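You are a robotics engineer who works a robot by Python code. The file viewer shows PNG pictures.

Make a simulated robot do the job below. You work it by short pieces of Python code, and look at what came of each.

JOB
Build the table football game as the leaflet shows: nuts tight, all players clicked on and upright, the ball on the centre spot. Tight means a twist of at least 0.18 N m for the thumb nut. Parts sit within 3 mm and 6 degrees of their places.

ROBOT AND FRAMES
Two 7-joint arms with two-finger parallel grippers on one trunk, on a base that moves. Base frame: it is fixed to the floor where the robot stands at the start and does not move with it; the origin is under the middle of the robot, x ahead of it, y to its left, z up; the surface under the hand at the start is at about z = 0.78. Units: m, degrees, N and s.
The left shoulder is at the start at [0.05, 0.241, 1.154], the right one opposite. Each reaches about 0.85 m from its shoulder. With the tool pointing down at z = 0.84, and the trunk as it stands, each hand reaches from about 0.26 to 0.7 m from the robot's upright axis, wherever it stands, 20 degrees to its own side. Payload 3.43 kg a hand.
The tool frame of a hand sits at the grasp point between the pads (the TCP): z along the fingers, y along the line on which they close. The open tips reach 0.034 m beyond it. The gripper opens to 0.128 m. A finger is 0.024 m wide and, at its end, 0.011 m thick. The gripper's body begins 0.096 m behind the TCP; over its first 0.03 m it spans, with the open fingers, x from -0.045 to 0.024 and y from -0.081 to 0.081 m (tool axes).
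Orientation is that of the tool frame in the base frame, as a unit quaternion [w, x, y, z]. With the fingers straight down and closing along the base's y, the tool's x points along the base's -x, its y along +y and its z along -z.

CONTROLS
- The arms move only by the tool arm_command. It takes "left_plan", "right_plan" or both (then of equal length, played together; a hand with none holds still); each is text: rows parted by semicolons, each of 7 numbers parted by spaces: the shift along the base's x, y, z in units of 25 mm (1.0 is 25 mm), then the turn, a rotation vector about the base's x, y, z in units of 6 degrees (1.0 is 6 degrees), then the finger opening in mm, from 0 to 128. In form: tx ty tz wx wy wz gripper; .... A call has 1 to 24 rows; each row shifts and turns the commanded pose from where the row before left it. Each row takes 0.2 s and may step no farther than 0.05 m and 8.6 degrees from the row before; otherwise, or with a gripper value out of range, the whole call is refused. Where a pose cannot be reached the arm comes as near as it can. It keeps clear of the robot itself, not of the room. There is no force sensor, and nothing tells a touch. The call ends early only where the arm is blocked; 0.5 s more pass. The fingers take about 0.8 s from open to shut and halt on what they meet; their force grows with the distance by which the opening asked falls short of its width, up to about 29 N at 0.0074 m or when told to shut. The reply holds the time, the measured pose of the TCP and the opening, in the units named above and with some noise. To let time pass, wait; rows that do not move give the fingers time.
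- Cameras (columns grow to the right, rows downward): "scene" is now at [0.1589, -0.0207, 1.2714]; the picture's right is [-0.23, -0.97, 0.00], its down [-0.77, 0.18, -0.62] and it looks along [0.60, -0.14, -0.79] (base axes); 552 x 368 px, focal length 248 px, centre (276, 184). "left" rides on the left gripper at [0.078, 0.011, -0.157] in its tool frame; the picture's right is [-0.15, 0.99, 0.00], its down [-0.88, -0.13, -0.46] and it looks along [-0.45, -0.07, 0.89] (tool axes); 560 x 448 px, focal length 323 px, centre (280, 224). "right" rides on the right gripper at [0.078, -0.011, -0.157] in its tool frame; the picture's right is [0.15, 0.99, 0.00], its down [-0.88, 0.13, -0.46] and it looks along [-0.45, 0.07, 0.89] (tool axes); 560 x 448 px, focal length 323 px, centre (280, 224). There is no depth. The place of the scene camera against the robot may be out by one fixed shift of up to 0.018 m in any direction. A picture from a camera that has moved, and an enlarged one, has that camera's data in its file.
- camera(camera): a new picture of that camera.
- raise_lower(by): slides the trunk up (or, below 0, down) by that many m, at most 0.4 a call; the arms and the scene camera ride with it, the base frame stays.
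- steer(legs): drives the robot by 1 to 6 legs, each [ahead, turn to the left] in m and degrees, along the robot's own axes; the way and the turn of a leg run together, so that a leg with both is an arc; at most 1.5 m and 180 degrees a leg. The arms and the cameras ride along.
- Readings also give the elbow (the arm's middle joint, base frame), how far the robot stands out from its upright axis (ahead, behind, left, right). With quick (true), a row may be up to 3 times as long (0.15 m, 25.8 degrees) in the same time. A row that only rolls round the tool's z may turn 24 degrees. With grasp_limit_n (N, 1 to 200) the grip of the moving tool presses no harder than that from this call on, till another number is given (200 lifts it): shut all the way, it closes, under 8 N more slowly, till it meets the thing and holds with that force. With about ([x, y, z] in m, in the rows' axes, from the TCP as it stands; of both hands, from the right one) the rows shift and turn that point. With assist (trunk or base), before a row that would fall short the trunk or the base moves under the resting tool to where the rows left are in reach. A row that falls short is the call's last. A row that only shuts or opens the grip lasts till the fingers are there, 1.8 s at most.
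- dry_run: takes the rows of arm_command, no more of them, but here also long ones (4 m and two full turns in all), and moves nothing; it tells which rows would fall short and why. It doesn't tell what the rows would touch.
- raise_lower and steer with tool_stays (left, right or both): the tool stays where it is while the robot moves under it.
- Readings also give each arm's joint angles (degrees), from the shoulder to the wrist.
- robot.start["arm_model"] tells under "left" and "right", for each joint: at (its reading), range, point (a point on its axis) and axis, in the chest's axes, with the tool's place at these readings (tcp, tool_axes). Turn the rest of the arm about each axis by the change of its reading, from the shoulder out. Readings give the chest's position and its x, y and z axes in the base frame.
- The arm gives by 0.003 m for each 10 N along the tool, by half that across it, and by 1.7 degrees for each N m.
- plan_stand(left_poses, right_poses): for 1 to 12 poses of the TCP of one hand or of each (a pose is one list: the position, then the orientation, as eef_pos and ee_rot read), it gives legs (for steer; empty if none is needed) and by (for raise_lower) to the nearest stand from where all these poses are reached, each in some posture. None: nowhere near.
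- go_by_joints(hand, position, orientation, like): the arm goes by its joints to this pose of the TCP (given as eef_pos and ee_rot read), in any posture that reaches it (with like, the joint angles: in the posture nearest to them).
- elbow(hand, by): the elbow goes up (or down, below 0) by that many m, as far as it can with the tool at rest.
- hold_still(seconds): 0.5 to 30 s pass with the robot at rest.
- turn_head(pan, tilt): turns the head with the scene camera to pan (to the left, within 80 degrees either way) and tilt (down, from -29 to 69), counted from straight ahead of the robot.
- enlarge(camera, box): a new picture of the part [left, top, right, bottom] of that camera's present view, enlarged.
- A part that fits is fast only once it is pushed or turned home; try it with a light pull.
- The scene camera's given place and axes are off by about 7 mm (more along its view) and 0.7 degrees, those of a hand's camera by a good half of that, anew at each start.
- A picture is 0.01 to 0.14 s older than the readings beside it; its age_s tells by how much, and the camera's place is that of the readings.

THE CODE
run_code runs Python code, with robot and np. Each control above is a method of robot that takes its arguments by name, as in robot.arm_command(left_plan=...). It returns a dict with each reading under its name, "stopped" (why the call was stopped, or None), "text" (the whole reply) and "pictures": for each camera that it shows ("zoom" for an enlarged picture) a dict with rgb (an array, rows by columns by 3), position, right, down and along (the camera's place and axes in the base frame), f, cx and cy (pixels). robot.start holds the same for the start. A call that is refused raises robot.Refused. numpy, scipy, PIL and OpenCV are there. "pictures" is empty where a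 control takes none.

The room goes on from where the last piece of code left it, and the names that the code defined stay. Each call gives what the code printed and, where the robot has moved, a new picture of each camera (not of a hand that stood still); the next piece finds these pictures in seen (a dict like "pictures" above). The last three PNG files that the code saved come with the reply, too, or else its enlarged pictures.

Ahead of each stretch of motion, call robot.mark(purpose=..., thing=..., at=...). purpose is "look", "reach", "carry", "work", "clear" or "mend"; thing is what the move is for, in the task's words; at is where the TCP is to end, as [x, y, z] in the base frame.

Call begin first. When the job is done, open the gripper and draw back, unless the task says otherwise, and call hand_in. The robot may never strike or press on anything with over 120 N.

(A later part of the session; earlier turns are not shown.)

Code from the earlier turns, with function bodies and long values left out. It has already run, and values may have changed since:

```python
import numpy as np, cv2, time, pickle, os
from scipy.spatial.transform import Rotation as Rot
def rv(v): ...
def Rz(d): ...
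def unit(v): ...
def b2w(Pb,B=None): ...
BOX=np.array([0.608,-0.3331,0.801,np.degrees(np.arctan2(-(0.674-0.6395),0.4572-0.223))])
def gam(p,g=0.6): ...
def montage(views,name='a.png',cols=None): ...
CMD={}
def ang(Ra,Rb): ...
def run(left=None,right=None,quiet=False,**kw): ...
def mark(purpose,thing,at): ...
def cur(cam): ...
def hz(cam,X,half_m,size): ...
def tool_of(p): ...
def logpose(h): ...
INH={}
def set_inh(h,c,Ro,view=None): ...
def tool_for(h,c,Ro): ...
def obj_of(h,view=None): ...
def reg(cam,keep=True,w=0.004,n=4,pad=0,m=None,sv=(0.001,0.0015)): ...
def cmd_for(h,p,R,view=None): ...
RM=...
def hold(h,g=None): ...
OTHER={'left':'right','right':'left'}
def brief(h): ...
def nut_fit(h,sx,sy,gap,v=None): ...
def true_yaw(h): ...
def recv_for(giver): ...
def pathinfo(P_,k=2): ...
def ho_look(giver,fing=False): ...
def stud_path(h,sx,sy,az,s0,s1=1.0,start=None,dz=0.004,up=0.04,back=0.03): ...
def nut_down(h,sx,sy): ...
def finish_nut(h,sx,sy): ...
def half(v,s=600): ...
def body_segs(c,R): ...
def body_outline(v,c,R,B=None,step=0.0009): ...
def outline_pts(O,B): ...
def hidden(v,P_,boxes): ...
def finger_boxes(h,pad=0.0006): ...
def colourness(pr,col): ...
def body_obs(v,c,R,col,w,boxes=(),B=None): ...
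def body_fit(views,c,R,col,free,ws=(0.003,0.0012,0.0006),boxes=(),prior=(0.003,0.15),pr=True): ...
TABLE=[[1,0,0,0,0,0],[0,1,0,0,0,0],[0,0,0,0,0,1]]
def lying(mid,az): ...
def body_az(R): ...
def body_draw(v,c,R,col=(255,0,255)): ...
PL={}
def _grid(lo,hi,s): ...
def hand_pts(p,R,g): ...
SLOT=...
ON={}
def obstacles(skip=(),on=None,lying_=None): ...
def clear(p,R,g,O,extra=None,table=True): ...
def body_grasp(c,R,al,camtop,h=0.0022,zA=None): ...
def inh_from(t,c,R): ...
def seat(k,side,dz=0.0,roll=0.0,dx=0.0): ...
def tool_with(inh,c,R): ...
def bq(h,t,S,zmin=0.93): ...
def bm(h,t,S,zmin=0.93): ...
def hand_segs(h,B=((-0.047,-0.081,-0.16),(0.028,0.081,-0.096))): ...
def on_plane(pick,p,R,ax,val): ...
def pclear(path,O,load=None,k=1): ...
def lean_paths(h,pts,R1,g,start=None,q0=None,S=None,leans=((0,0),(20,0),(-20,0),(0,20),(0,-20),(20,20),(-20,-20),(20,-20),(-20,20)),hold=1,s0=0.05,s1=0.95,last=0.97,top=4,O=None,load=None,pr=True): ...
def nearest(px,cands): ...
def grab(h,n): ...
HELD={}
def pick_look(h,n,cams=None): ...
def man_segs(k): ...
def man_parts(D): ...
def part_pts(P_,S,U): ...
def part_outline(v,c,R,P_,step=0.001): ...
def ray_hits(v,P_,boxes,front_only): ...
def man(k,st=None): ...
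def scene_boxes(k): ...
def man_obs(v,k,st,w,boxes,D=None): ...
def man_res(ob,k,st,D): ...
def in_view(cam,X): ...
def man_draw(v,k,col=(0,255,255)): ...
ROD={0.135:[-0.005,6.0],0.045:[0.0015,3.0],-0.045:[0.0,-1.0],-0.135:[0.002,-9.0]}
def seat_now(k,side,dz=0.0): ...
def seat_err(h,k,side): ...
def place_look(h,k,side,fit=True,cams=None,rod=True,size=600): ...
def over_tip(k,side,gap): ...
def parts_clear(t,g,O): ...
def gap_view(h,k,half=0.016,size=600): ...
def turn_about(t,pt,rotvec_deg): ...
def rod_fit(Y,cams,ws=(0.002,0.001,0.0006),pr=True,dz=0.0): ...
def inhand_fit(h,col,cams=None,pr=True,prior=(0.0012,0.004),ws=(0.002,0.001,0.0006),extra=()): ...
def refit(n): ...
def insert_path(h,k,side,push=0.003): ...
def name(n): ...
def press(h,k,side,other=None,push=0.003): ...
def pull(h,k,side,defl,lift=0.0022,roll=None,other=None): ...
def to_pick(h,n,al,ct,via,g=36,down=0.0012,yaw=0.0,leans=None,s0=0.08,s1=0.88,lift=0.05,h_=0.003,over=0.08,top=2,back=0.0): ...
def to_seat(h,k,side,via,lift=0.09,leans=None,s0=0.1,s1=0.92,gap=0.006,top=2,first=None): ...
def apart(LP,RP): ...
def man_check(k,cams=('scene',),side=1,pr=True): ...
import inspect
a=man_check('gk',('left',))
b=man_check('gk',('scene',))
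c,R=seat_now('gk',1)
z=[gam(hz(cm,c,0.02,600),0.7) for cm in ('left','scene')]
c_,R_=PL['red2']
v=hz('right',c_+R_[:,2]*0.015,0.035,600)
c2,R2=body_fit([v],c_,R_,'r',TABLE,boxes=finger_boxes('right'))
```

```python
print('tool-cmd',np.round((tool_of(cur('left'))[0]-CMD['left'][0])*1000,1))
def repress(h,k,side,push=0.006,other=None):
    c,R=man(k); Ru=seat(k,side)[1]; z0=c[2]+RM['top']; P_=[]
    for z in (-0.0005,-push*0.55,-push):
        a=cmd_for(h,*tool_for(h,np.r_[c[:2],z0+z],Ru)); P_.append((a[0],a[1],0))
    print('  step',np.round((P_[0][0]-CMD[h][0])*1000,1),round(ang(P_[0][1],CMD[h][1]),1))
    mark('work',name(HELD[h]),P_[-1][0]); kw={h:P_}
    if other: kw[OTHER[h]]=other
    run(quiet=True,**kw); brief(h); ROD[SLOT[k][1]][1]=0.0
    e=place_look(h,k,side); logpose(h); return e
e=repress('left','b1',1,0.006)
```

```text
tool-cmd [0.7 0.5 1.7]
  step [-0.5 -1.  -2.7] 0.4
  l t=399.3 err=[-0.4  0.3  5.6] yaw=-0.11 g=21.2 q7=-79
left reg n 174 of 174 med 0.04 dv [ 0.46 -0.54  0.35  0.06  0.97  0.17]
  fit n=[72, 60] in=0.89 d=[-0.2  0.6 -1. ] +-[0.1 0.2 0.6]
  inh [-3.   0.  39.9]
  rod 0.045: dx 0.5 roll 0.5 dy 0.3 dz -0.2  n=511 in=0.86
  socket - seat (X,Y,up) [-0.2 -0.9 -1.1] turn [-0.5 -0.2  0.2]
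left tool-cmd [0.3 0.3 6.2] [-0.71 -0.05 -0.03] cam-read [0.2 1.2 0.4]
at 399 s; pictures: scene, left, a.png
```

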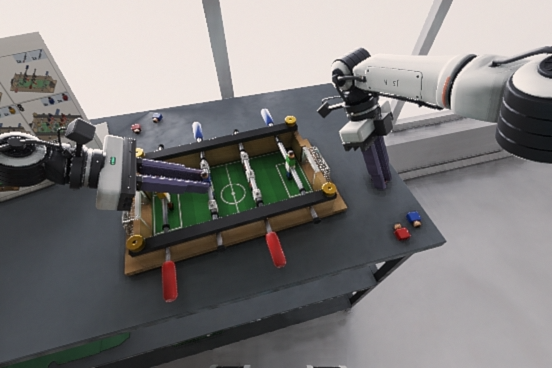

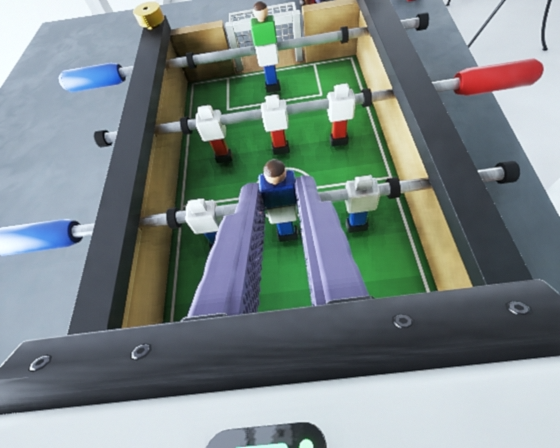

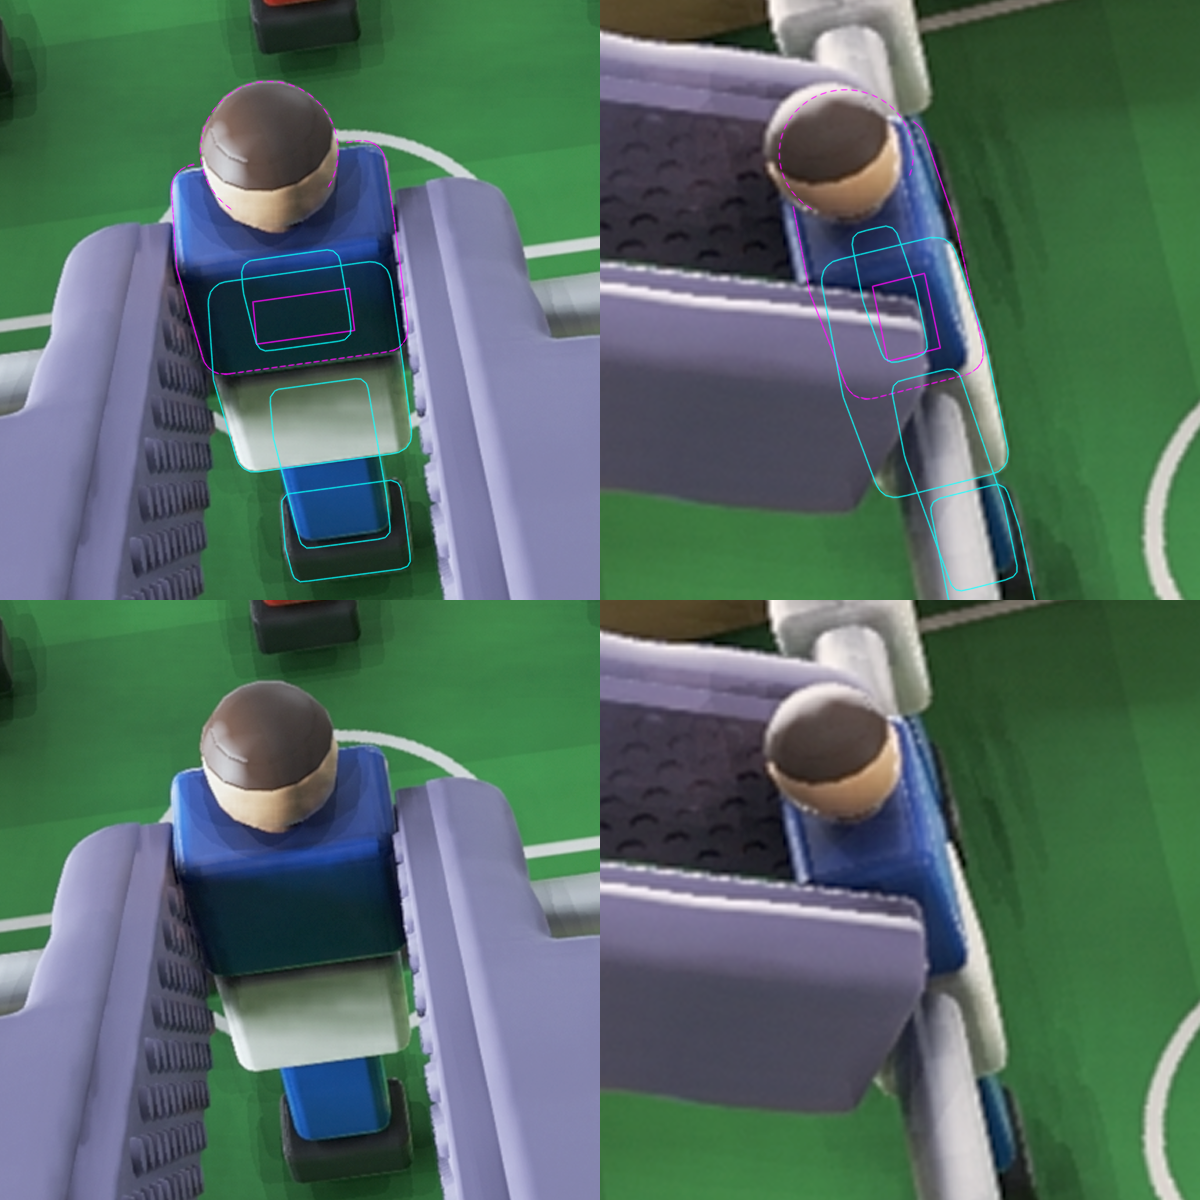

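```python
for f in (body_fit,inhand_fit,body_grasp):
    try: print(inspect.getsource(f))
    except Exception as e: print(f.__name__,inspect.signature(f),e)
c,R=obj_of('left'); Rm=man('b1')[1]
vs=[hz(cm,c+R[:,2]*0.012,0.026,800) for cm in ('left','scene')]
bx=finger_boxes('left')
dof=[np.r_[Rm[:,i],0,0,0] for i in range(3)]+[np.r_[0,0,0,Rm[:,0]]]
print(TABLE)
c2,R2=body_fit(vs,c,R,'b',dof,ws=(0.002,0.001,0.0006),boxes=bx)
cs,Rs=seat_now('b1',1); print(np.round(Rm.T@(c2-cs)*1000,1),np.round(np.degrees(Rot.from_matrix(Rm.T@R2@Rs.T@Rm).as_rotvec()),1))
montage([gam(man_draw(body_draw(v,c2,R2),'b1'),0.6) for v in vs]+[gam(v,0.6) for v in vs],'a.png',2)
```

```text
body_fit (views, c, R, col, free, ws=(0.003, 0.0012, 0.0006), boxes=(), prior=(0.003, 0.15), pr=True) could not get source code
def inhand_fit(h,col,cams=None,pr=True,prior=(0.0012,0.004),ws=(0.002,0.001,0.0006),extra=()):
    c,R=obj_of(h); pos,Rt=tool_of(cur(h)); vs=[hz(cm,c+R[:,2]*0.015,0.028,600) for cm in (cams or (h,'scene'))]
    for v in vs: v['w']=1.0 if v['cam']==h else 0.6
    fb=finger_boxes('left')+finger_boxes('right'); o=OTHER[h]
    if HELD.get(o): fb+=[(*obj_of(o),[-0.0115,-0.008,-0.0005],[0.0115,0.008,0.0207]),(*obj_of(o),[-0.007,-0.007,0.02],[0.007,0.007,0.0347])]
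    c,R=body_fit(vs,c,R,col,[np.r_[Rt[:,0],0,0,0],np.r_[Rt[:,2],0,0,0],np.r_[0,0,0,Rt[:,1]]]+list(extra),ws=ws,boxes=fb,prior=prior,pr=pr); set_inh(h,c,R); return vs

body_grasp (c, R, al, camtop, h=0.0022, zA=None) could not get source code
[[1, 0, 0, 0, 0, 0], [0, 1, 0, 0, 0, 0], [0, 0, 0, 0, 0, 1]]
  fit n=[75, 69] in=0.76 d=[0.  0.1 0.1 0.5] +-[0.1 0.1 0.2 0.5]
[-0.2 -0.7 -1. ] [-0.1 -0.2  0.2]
at 399 s; pictures: a.png
```

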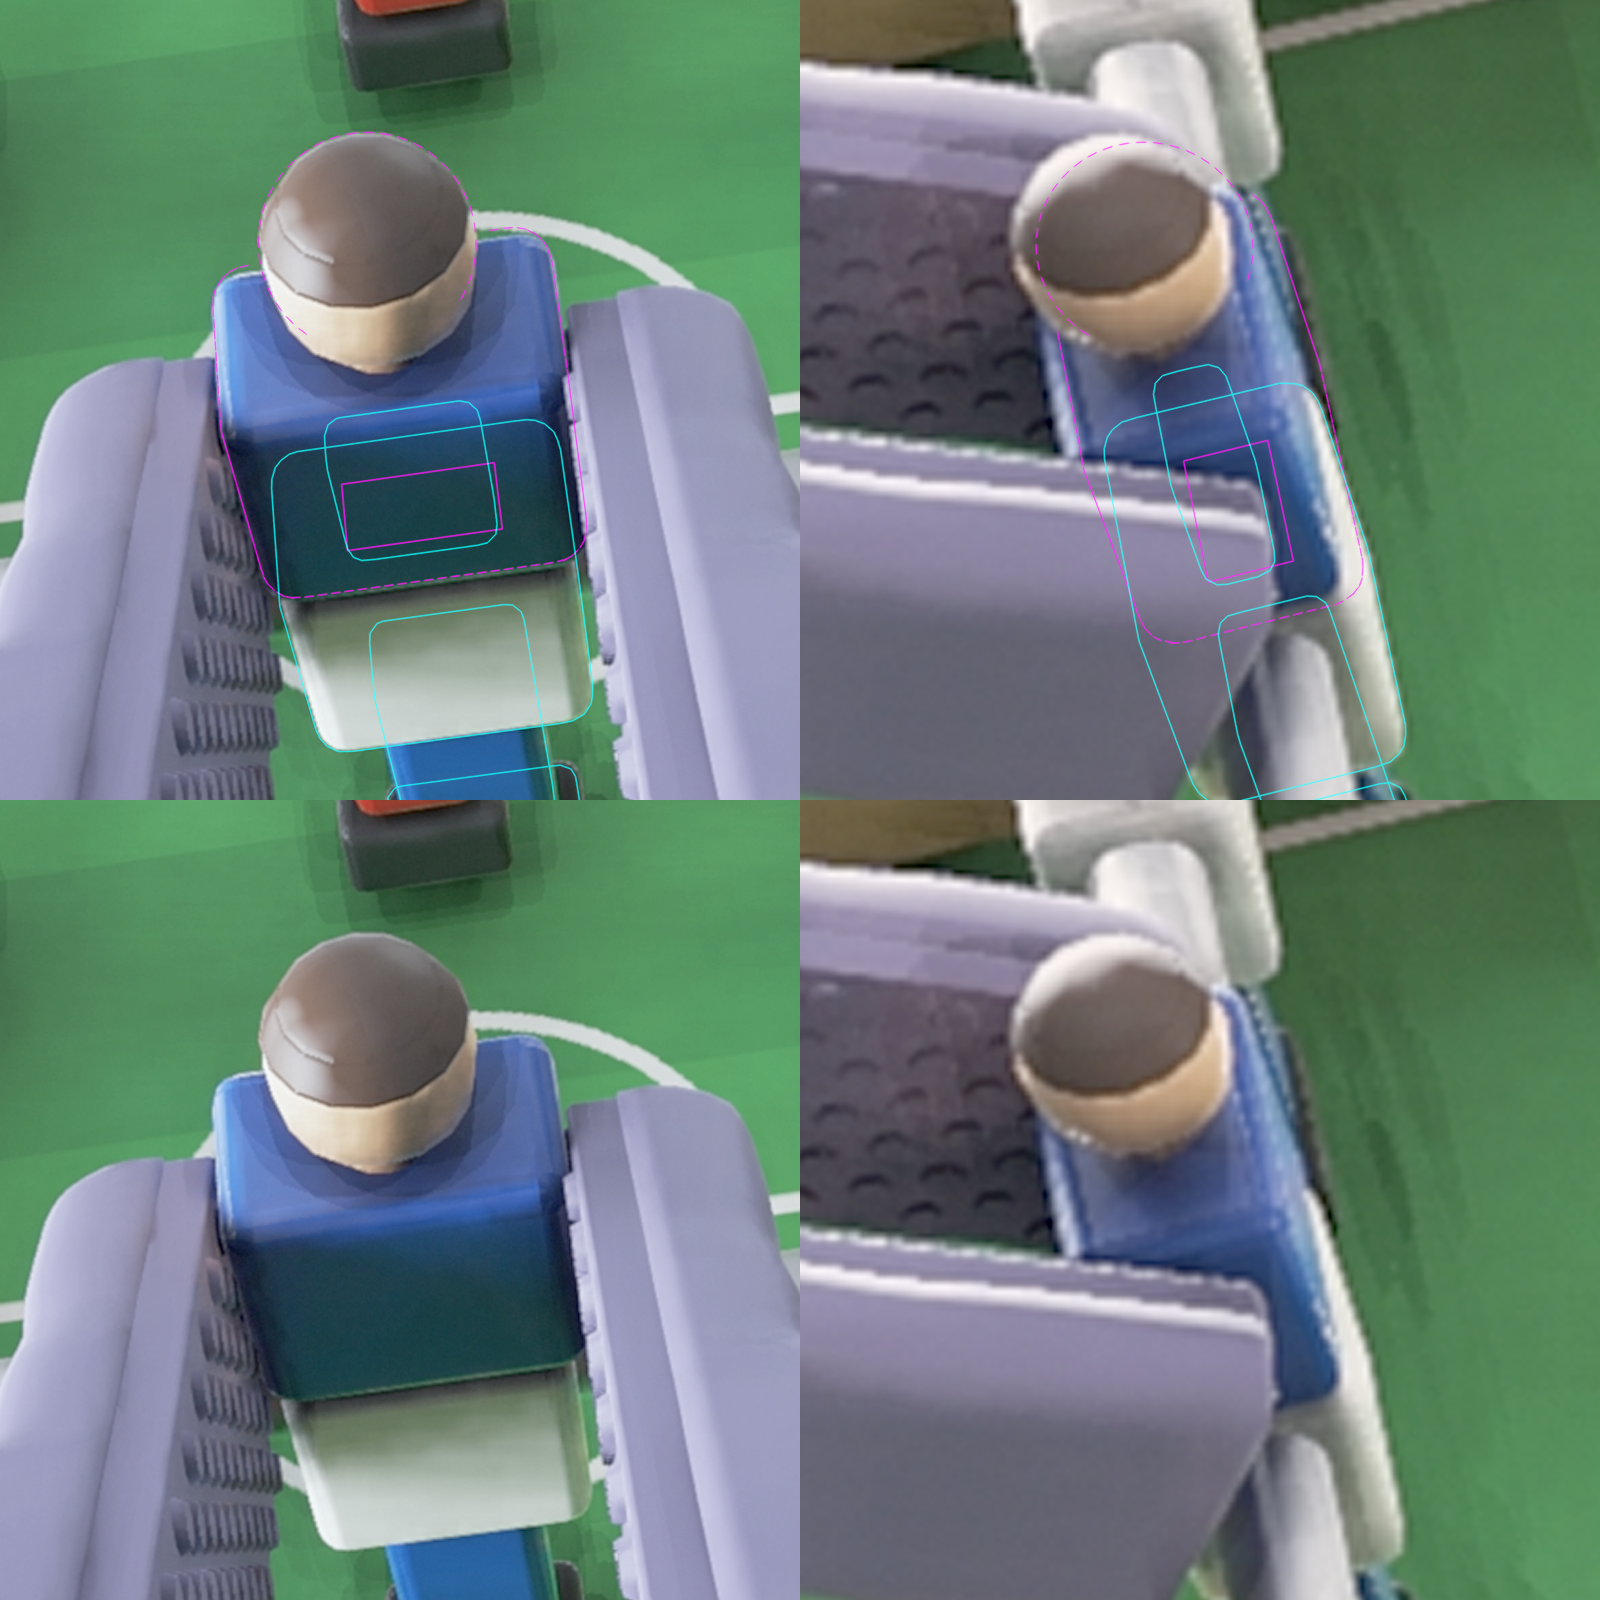

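```python
pos,Rt=tool_of(cur('left')); ray=unit(c+R[:,2]*0.012-vs[0]['position']); print('ray in man frame',np.round(Rm.T@ray,2))
for d in (0.001,0.002,0.003):
    c2,R2=body_fit(vs,c-ray*d,R,'b',dof,ws=(0.001,0.0006,0.0005),boxes=bx)
    print(d,np.round(Rm.T@(c2-cs)*1000,1),np.round(np.degrees(Rot.from_matrix(Rm.T@R2@Rs.T@Rm).as_rotvec()),1))
c2,R2=body_fit(vs,c-ray*0.002,R,'b',dof,ws=(0.001,0.0006,0.0005),boxes=bx)
montage([gam(man_draw(body_draw(v,c2,R2),'b1'),0.6) for v in vs],'a.png',2)
```

```text
ray in man frame [ 0.06 -0.61 -0.79]
  fit n=[73, 65] in=0.91 d=[ 0.   0.3  0.3 -1.3] +-[0.1 0.1 0.2 0.5]
0.001 [-0.3 -0.3 -0. ] [-1.8 -0.2  0.2]
  fit n=[73, 66] in=0.91 d=[ 0.1 -0.3 -0.5 -1.3] +-[0.1 0.1 0.2 0.5]
0.002 [-0.3 -0.3 -0. ] [-1.8 -0.2  0.2]
  fit n=[74, 62] in=0.86 d=[ 0.1 -0.8 -1.  -0.9] +-[0.1 0.1 0.2 0.5]
0.003 [-0.3 -0.   0.2] [-1.4 -0.2  0.2]
  fit n=[73, 66] in=0.91 d=[ 0.1 -0.3 -0.5 -1.3] +-[0.1 0.1 0.2 0.5]
at 399 s; pictures: a.png
```

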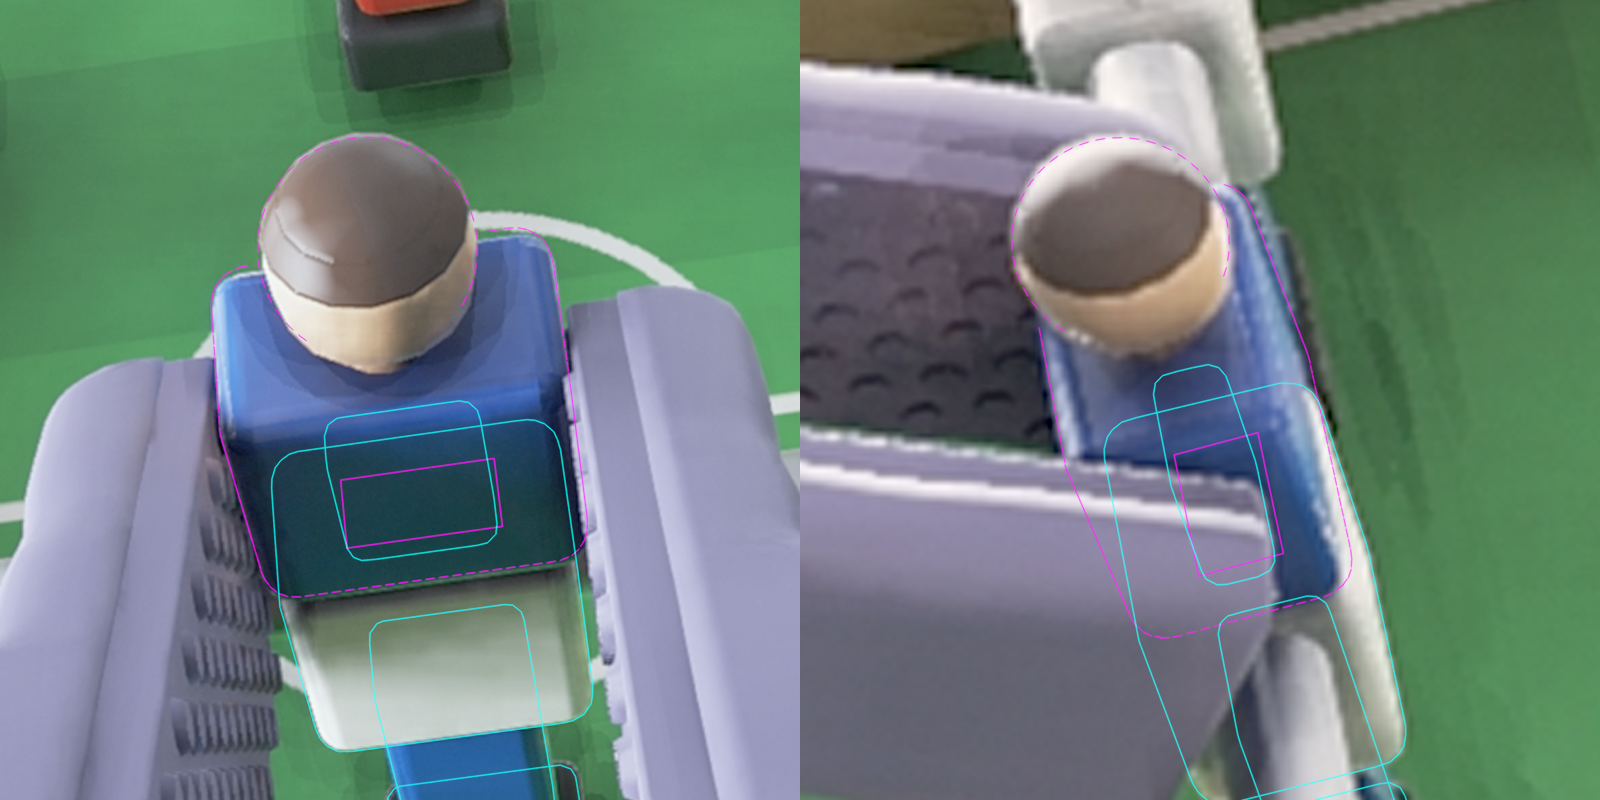

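```python
set_inh('left',c2,R2)
by=Rz(BOX[3])[:,1]; p,R,g=CMD['left']
t1=turn_about((p-by*0.0017-[0,0,0.0005],R),c2,Rz(BOX[3])[:,0]*0.8)
mark('work',name('blue1'),t1[0]); run(left=[(*t1,0)],quiet=True); brief('left')
e=place_look('left','b1',1); logpose('left')
```

```text
l t=399.9 err=[0.3 0.5 6.4] yaw=0.07 g=21.2 q7=-78
left reg n 171 of 172 med 0.037 dv [ 0.34  0.63  0.62 -3.28  0.31 -0.33]
  fit n=[72, 79] in=0.94 d=[-0.  -0.  -0.1] +-[0.1 0.2 0.4]
  inh [-2.4  0.  38.8]
  rod 0.045: dx 0.5 roll 2.1 dy -0.1 dz -0.3  n=490 in=0.88
  socket - seat (X,Y,up) [-0.2 -0.5  0. ] turn [-2.8 -0.2  0.3]
left tool-cmd [0.5 1.2 6.5] [-0.97  0.03  0.05] cam-read [-0.1  0.9 -1.4]
at 400 s; pictures: scene, a.png
```

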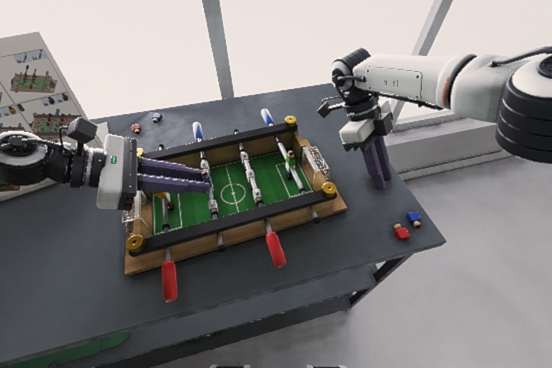

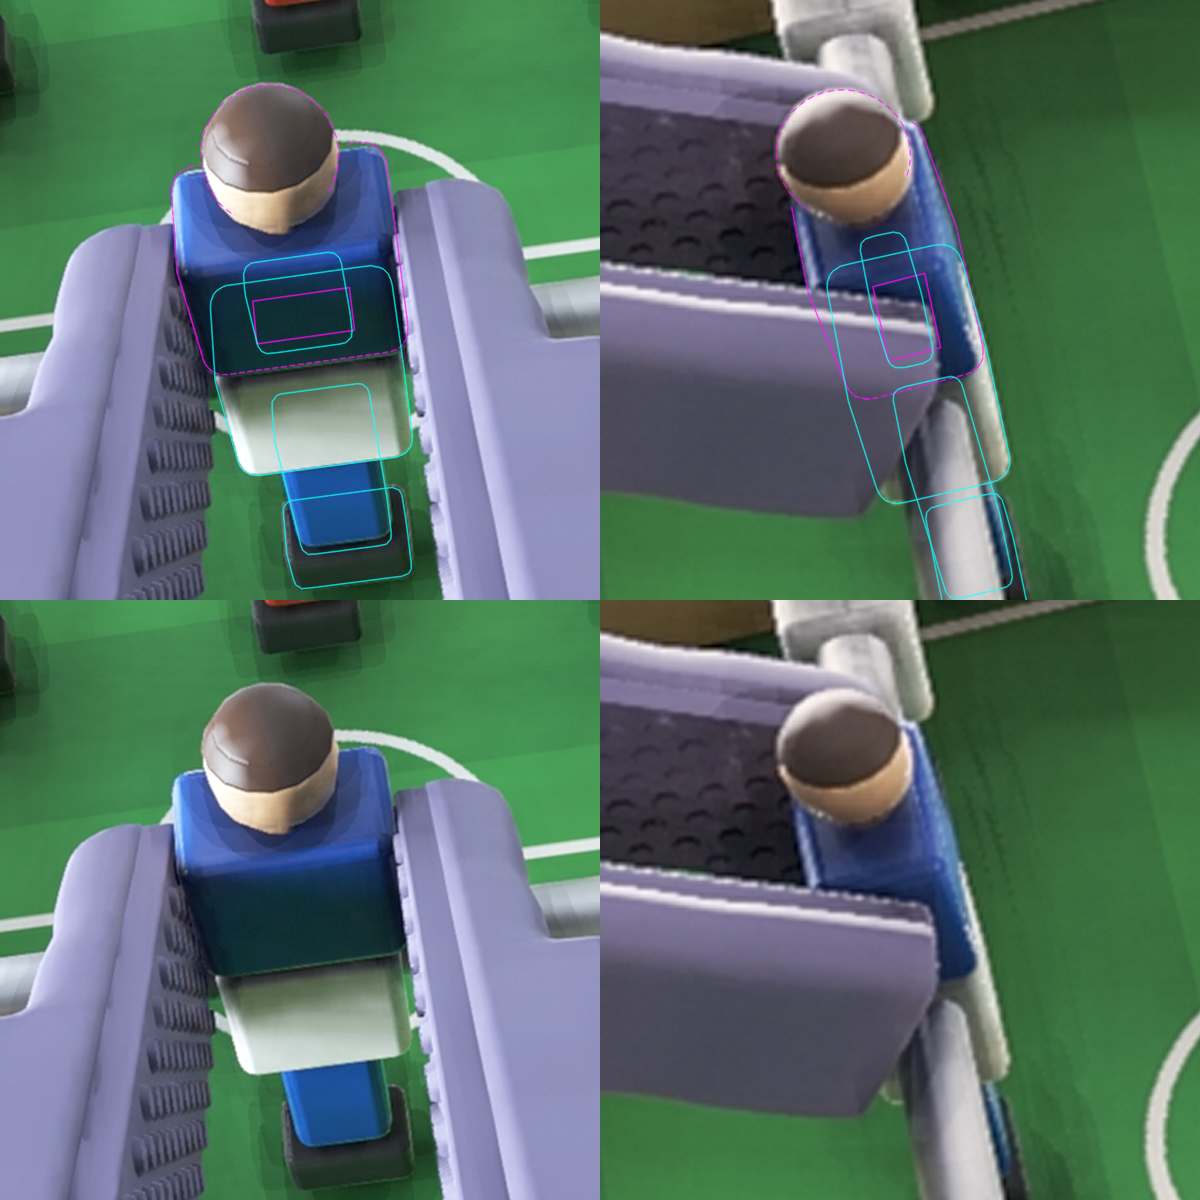

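```python
pull('left','b1',1,0.0045,lift=0.002,roll=0.0); logpose('left')
```

```text
l t=400.6 err=[ 1.1 -0.8  1.3] yaw=0.18 g=21.2 q7=-75
left reg n 171 of 171 med 0.039 dv [ 0.54 -0.33  0.17 -0.27  0.55 -1.28]
  hand rose 0.7
  rod 0.045: dx 0.5 roll 3.1 dy -0.4 dz -0.1  n=481 in=0.89
  socket - seat (X,Y,up) [-0.3 -0.7  0.2] turn [-3.   0.   0.4]
left tool-cmd [0.9 0.1 0.7] [-0.17  0.11  0.1 ] cam-read [-1.4  2.5 -1.5]
at 401 s; pictures: scene, a.png
```

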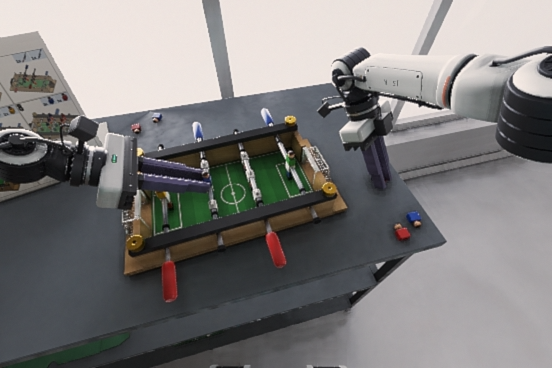

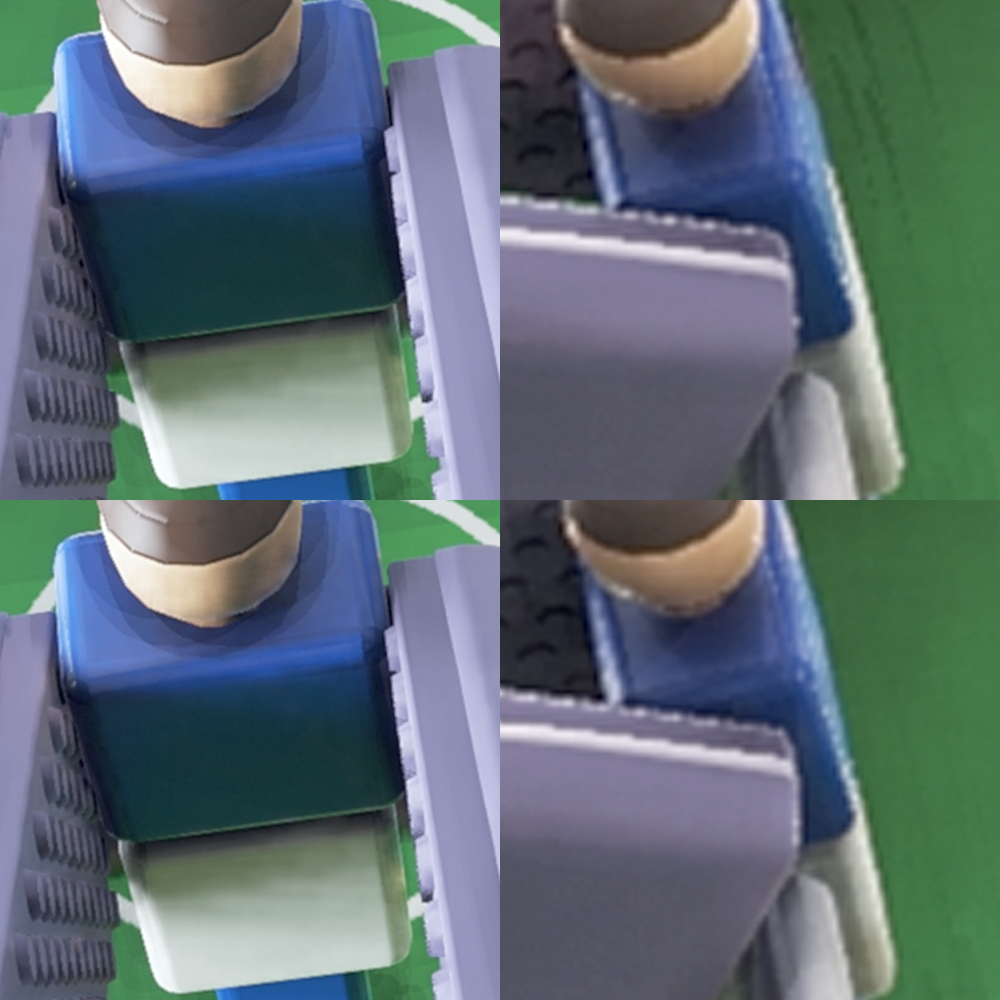

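```python
def pull_more(h,k,side,lift=0.0018,d=(0,0,0),other=None):
    Y=SLOT[k][1]; c=obj_of(h)[0]; g0=[hz(cm,c,0.018,500) for cm in (h,'scene')]; z0=tool_of(cur(h))[0][2]
    p,R,g=CMD[h]; kw={h:[(p+[0,0,lift]+np.array(d),R,0)]}
    if other: kw[OTHER[h]]=other
    run(quiet=True,**kw); brief(h)
    reg(h,keep=False); print('  hand rose',round((tool_of(cur(h))[0][2]-z0)*1000,1)); cams=[h,'scene']; c=obj_of(h)[0]
    rod_fit(Y,cams,dz=0.0003); seat_err(h,k,side); logpose(h)
    montage([gam(v,0.7) for v in g0+[hz(cm,c,0.018,500) for cm in (h,'scene')]],'a.png',2)
pull_more('left','b1',1,0.0018,d=by*0.0005)
```

```text
l t=401.3 err=[-1.3 -1.7  2.5] yaw=-0.01 g=21.2 q7=-75
left reg n 170 of 170 med 0.03 dv [ 0.63  0.74 -0.39 -1.39 -0.08 -0.97]
  hand rose 2.6
  rod 0.045: dx 0.2 roll 5.1 dy -0.4 dz -0.1  n=490 in=0.85
  socket - seat (X,Y,up) [-0.3 -0.4  2.8] turn [-5.   0.   0.3]
left tool-cmd [ 0.5 -0.4  1.5] [-0.18  0.1   0.01] cam-read [ 2.1  1.5 -1.5]
at 401 s; pictures: scene, a.png
```

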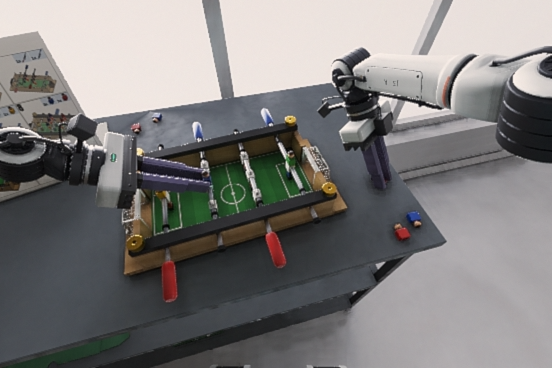

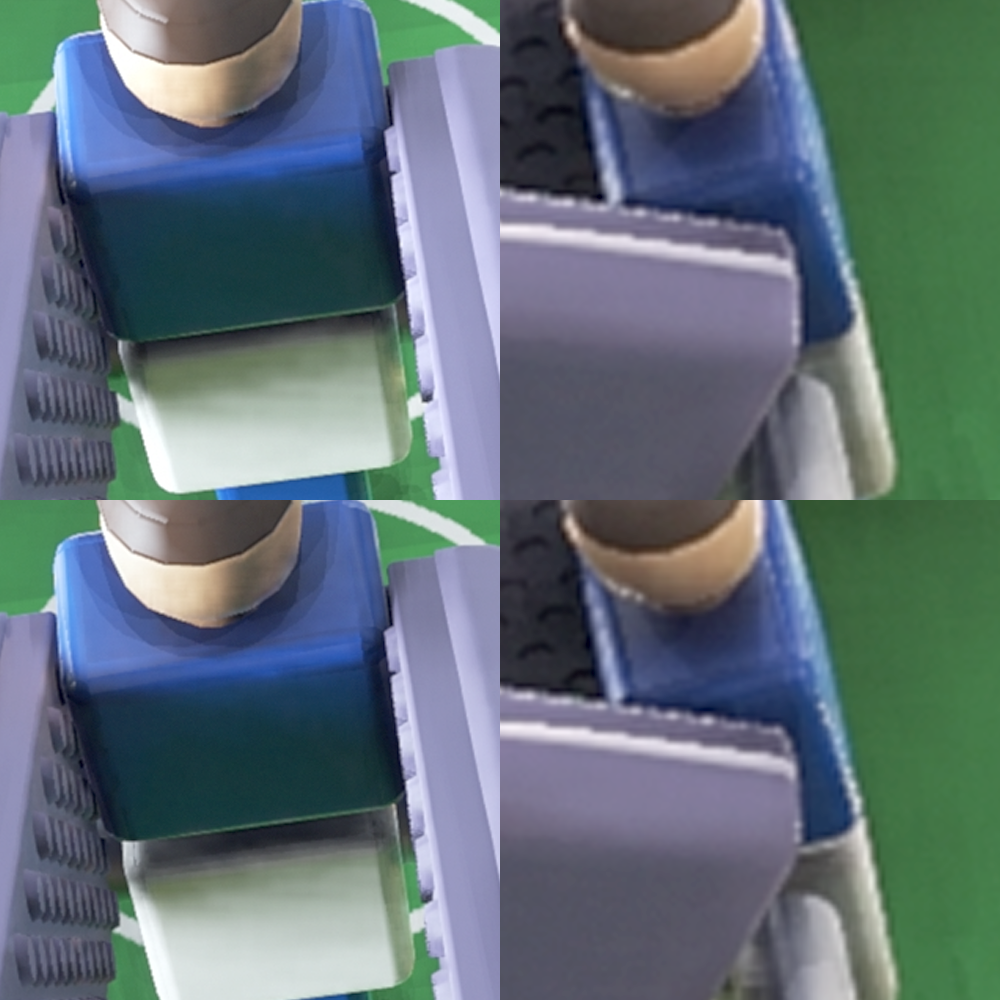

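```python
print(SLOT)
RP,tR=to_seat('right','r0',-1,[np.array([0,0,0.09])],lift=0.09)
print(len(RP))
```

```text
{'yk': (0, 0.135), 'gk': (0, -0.135), 'b0': (-0.054, 0.045), 'b1': (0, 0.045), 'b2': (0.054, 0.045), 'r0': (-0.054, -0.045), 'r1': (0, -0.045), 'r2': (0.054, -0.045)}
  r lean(-20, -20) n=18 roll=-76 m=8 ez=1.04 jump=9 [64, 31, -76, 81, -57, 63, -76] (7, 'finger', 'r0t', 17)
  r lean(-20, 0) n=18 roll=-76 m=7 ez=1.03 jump=8 [62, 31, -73, 81, -59, 65, -75] (7, 'finger', 'r0t', 17)
  ends (47, 'cam', 'nut1-1', 0) (17, 'finger', 'r0t', 16) (7, 'finger', 'r0t', 17) mid (29, 'finger', 'nut-1-1', 8) seated {'finger': (5, 'rail-1'), 'body': (13, 'nut-1-1'), 'cam': (116, 'gkh')}
18
at 401 s; pictures: none, as the robot has not moved
```

```python
def press_rows(h,k,side,push,zs=None,dy=0.0):
    c,R=man(k); Y=SLOT[k][1]; Ru=seat(k,side)[1]; Bx=Rz(BOX[3]); c=b2w([SLOT[k][0]+ROD[Y][0],Y,0.050]); z0=c[2]+RM['top']; out=[]
    for z in (zs or (0.0005,-push*0.5,-push)):
        zz=min(z,0); s=np.r_[c[:2],z0+z]+Bx[:,1]*side*(0.30*zz+dy)
        a=cmd_for(h,*tool_for(h,s,rv(np.radians(Bx[:,0]*side*(-zz)*170))@Ru)); out.append((a[0],a[1],0))
    return out
print(np.round(b2w([0.0002,0.045,0.05]),4),np.round(man('b1')[0],4))
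LP=press_rows('left','b1',1,0.0075)
for a in LP: print(np.round(Rz(BOX[3]).T@(a[0]-CMD['left'][0])*1000,1),round(ang(a[1],CMD['left'][1]),2))
print(apart([CMD['left']]*(len(RP)-3)+LP,RP))
```

```text
[ 0.6144 -0.2874  0.8462] [ 0.6143 -0.2878  0.8461]
[ 0.4  1.6 -2.1] 0.3
[ 0.4  0.2 -6. ] 0.61
[ 0.4 -1.2 -9.4] 1.21
(85, 17)
at 401 s; pictures: none, as the robot has not moved
```

```python
mark('carry',name('red2'),RP[-1][0])
LP2=[(CMD['left'][0],CMD['left'][1],0)]*(len(RP)-4)+LP+[LP[-1]]
run(left=LP2,right=RP,quiet=True); brief('left'); brief('right'); del PL['red2']
ROD[0.045][1]=0.0
reg('right',keep=False); reg('left',keep=False); logpose('left')
inhand_fit('left','b',['left','scene','right']); rod_fit(0.045,['left','scene','right']); seat_err('left','b1',1)
c,R=obj_of('left'); vs=[hz(cm,c+R[:,2]*0.004,0.022,600) for cm in ('left','scene','right')]
montage([gam(man_draw(body_draw(v,c,R),'b1'),0.6) for v in vs]+[gam(v,0.6) for v in vs],'a.png',3)
```

```text
l t=406.1 err=[ 1.7 -0.   8.2] yaw=0.02 g=21.2 q7=-76
  r t=406.1 err=[-1.2  0.1  2.6] yaw=-0.15 g=21.4 q7=-75
right reg n 135 of 135 med 0.034 dv [ 0.87 -0.23 -0.26  0.48  0.46  0.77]
left reg n 150 of 150 med 0.033 dv [ 0.01  0.07  0.28 -0.17  0.4  -0.9 ]
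left tool-cmd [0.8 0.6 8.2] [-1.   -0.11 -0.03] cam-read [-1.7  0.9 -0.5]
  fit n=[71, 81, 88] in=0.95 d=[-0.  -0.1 -0.3] +-[0.1 0.1 0.6]
  rod 0.045: dx 0.2 roll 3.4 dy -0.3 dz -0.3  n=852 in=0.84
  socket - seat (X,Y,up) [ 0.2 -0.7  0.1] turn [-2.6 -0.3 -0. ]
at 406 s; pictures: scene, right, a.png
```

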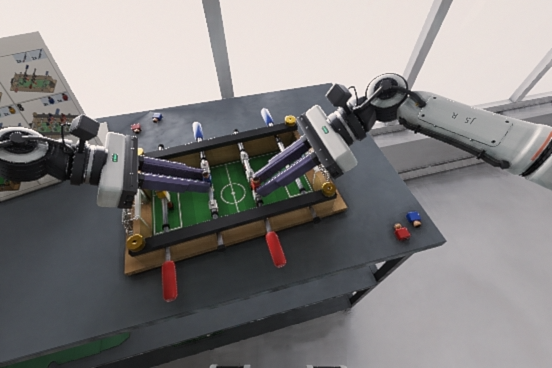

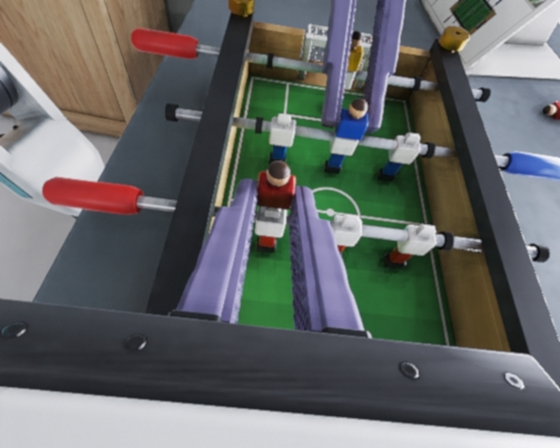

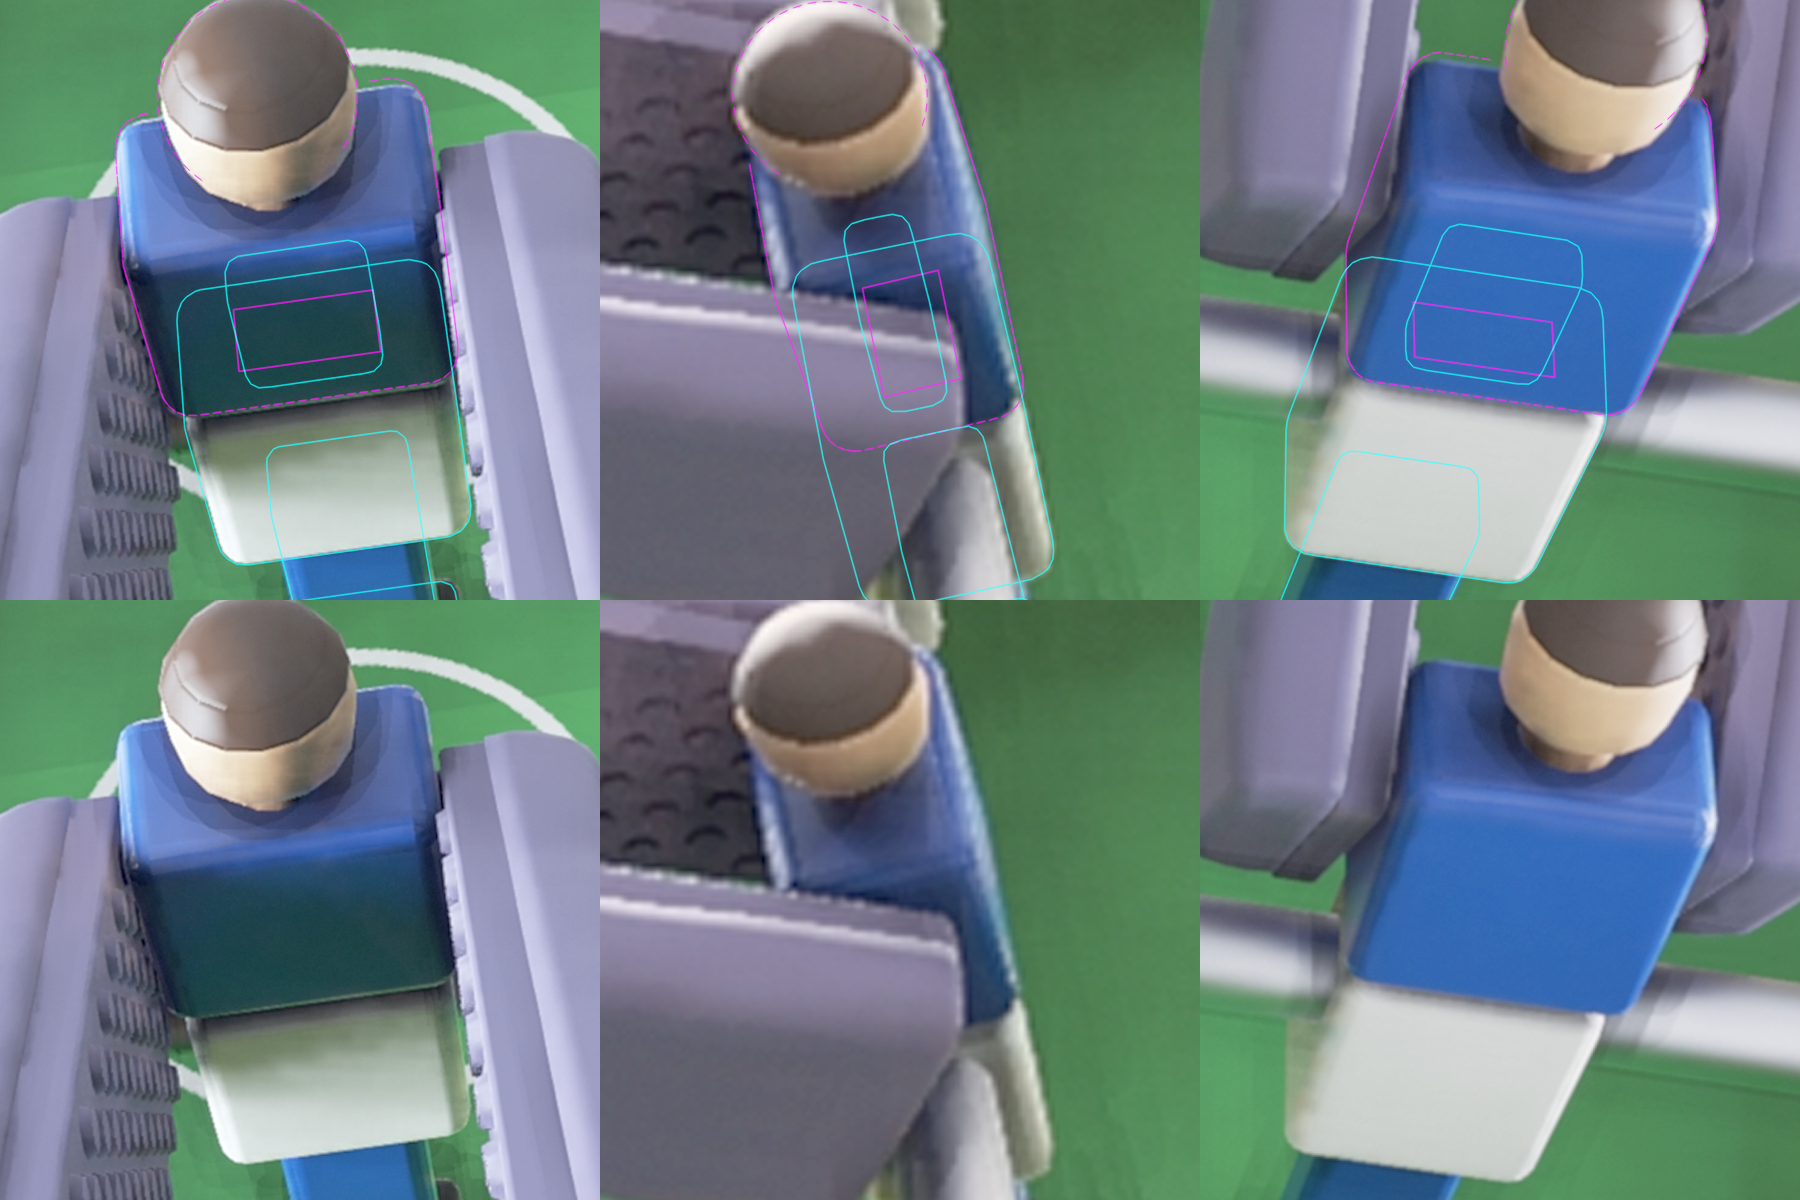

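```python
cB=man('b1')[0]+[0,0,0.008]
def snap(cams=('right','left','scene'),c=None,half=0.026,size=600): return {cm:hz(cm,cB if c is None else c,half,size) for cm in cams}
S0=snap()
p,R,g=CMD['left']; bxv=Rz(BOX[3])[:,0]
t1=turn_about((p+[0,0,0.0058]+by*0.0014,R),obj_of('left')[0],-bxv*1.1)
mark('work',name('blue1'),t1[0]); run(left=[(*t1,0)],quiet=True); brief('left')
reg('left',keep=False); reg('right',keep=False); logpose('left')
inhand_fit('left','b',['left','scene','right']); rod_fit(0.045,['left','scene','right']); seat_err('left','b1',1)
S1=snap()
montage([gam(S[cm],0.6) for S in (S0,S1) for cm in ('left','scene','right')],'a.png',3)
```

```text
l t=406.7 err=[ 0.8 -1.5  2.6] yaw=0.20 g=21.2 q7=-77
left reg n 149 of 149 med 0.032 dv [-0.09  0.    0.43 -0.87  0.3  -1.68]
right reg n 137 of 137 med 0.033 dv [ 1.1  -0.13 -0.61 -0.25 -0.73 -0.09]
left tool-cmd [ 0.6 -0.2  2.9] [-0.52 -0.05  0.08] cam-read [ 0.1  3.4 -0.7]
  fit n=[72, 64, 91] in=0.89 d=[0.  0.2 0.2] +-[0.1 0.1 0.6]
  rod 0.045: dx 0.2 roll 0.6 dy -0.2 dz -0.2  n=878 in=0.87
  socket - seat (X,Y,up) [ 0.1 -0.5  0.1] turn [-0.6 -0.2  0.1]
at 407 s; pictures: scene, a.png
```

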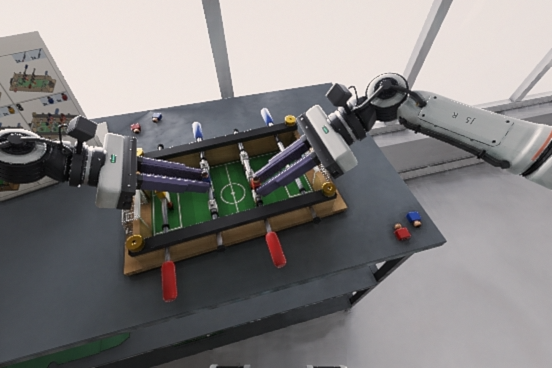

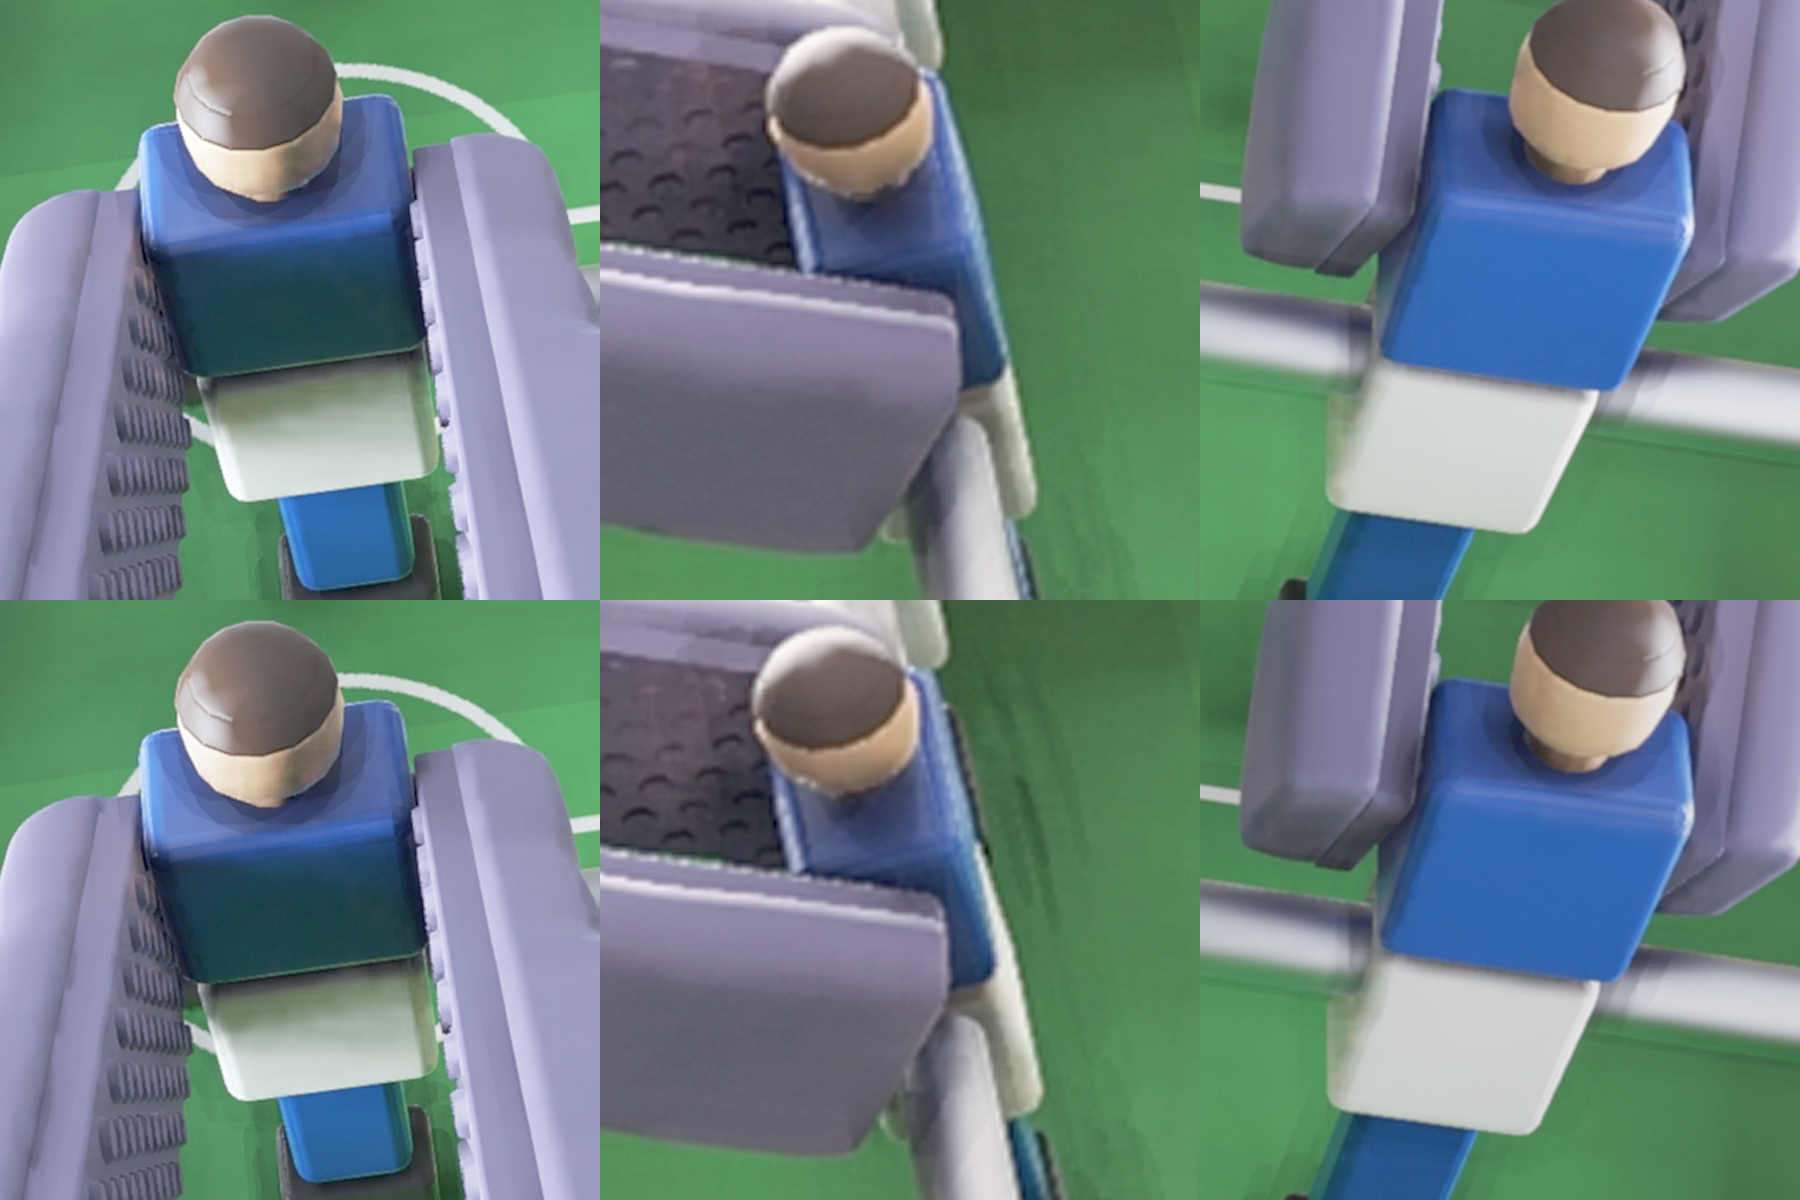

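```python
p,R,g=CMD['left']
run(left=[(p,R,0),(p,R,0),(p+[0,0,0.002],R,0),(p+[0,0,0.004],R,0)],quiet=True,grasp_limit_n=3); brief('left'); brief('right')
reg('left',keep=False); reg('right',keep=False); logpose('left')
rod_fit(0.045,['left','scene','right'],dz=0.0003); seat_err('left','b1',1)
S2=snap()
montage([gam(S[cm],0.6) for S in (S1,S2) for cm in ('left','scene','right')],'a.png',3)
```

```text
l t=407.7 err=[ 1.  -1.5  0.5] yaw=0.21 g=21.9 q7=-76
  r t=407.7 err=[-1.4  0.1  1.7] yaw=-0.11 g=21.4 q7=-75
left reg n 151 of 152 med 0.033 dv [ 0.36  0.23  0.12 -0.11 -0.15 -1.29]
right reg n 136 of 136 med 0.033 dv [ 1.52 -0.35 -0.25 -0.33 -0.65 -0.12]
left tool-cmd [ 0.5 -0.3  0.1] [-0.06 -0.3   0.07] cam-read [-1.6  2.3 -1.3]
  rod 0.045: dx 0.3 roll 1.0 dy -0.2 dz -0.2  n=828 in=0.86
  socket - seat (X,Y,up) [ 0.1 -0.4  1. ] turn [-0.5 -0.4  0.1]
at 408 s; pictures: scene, a.png
```

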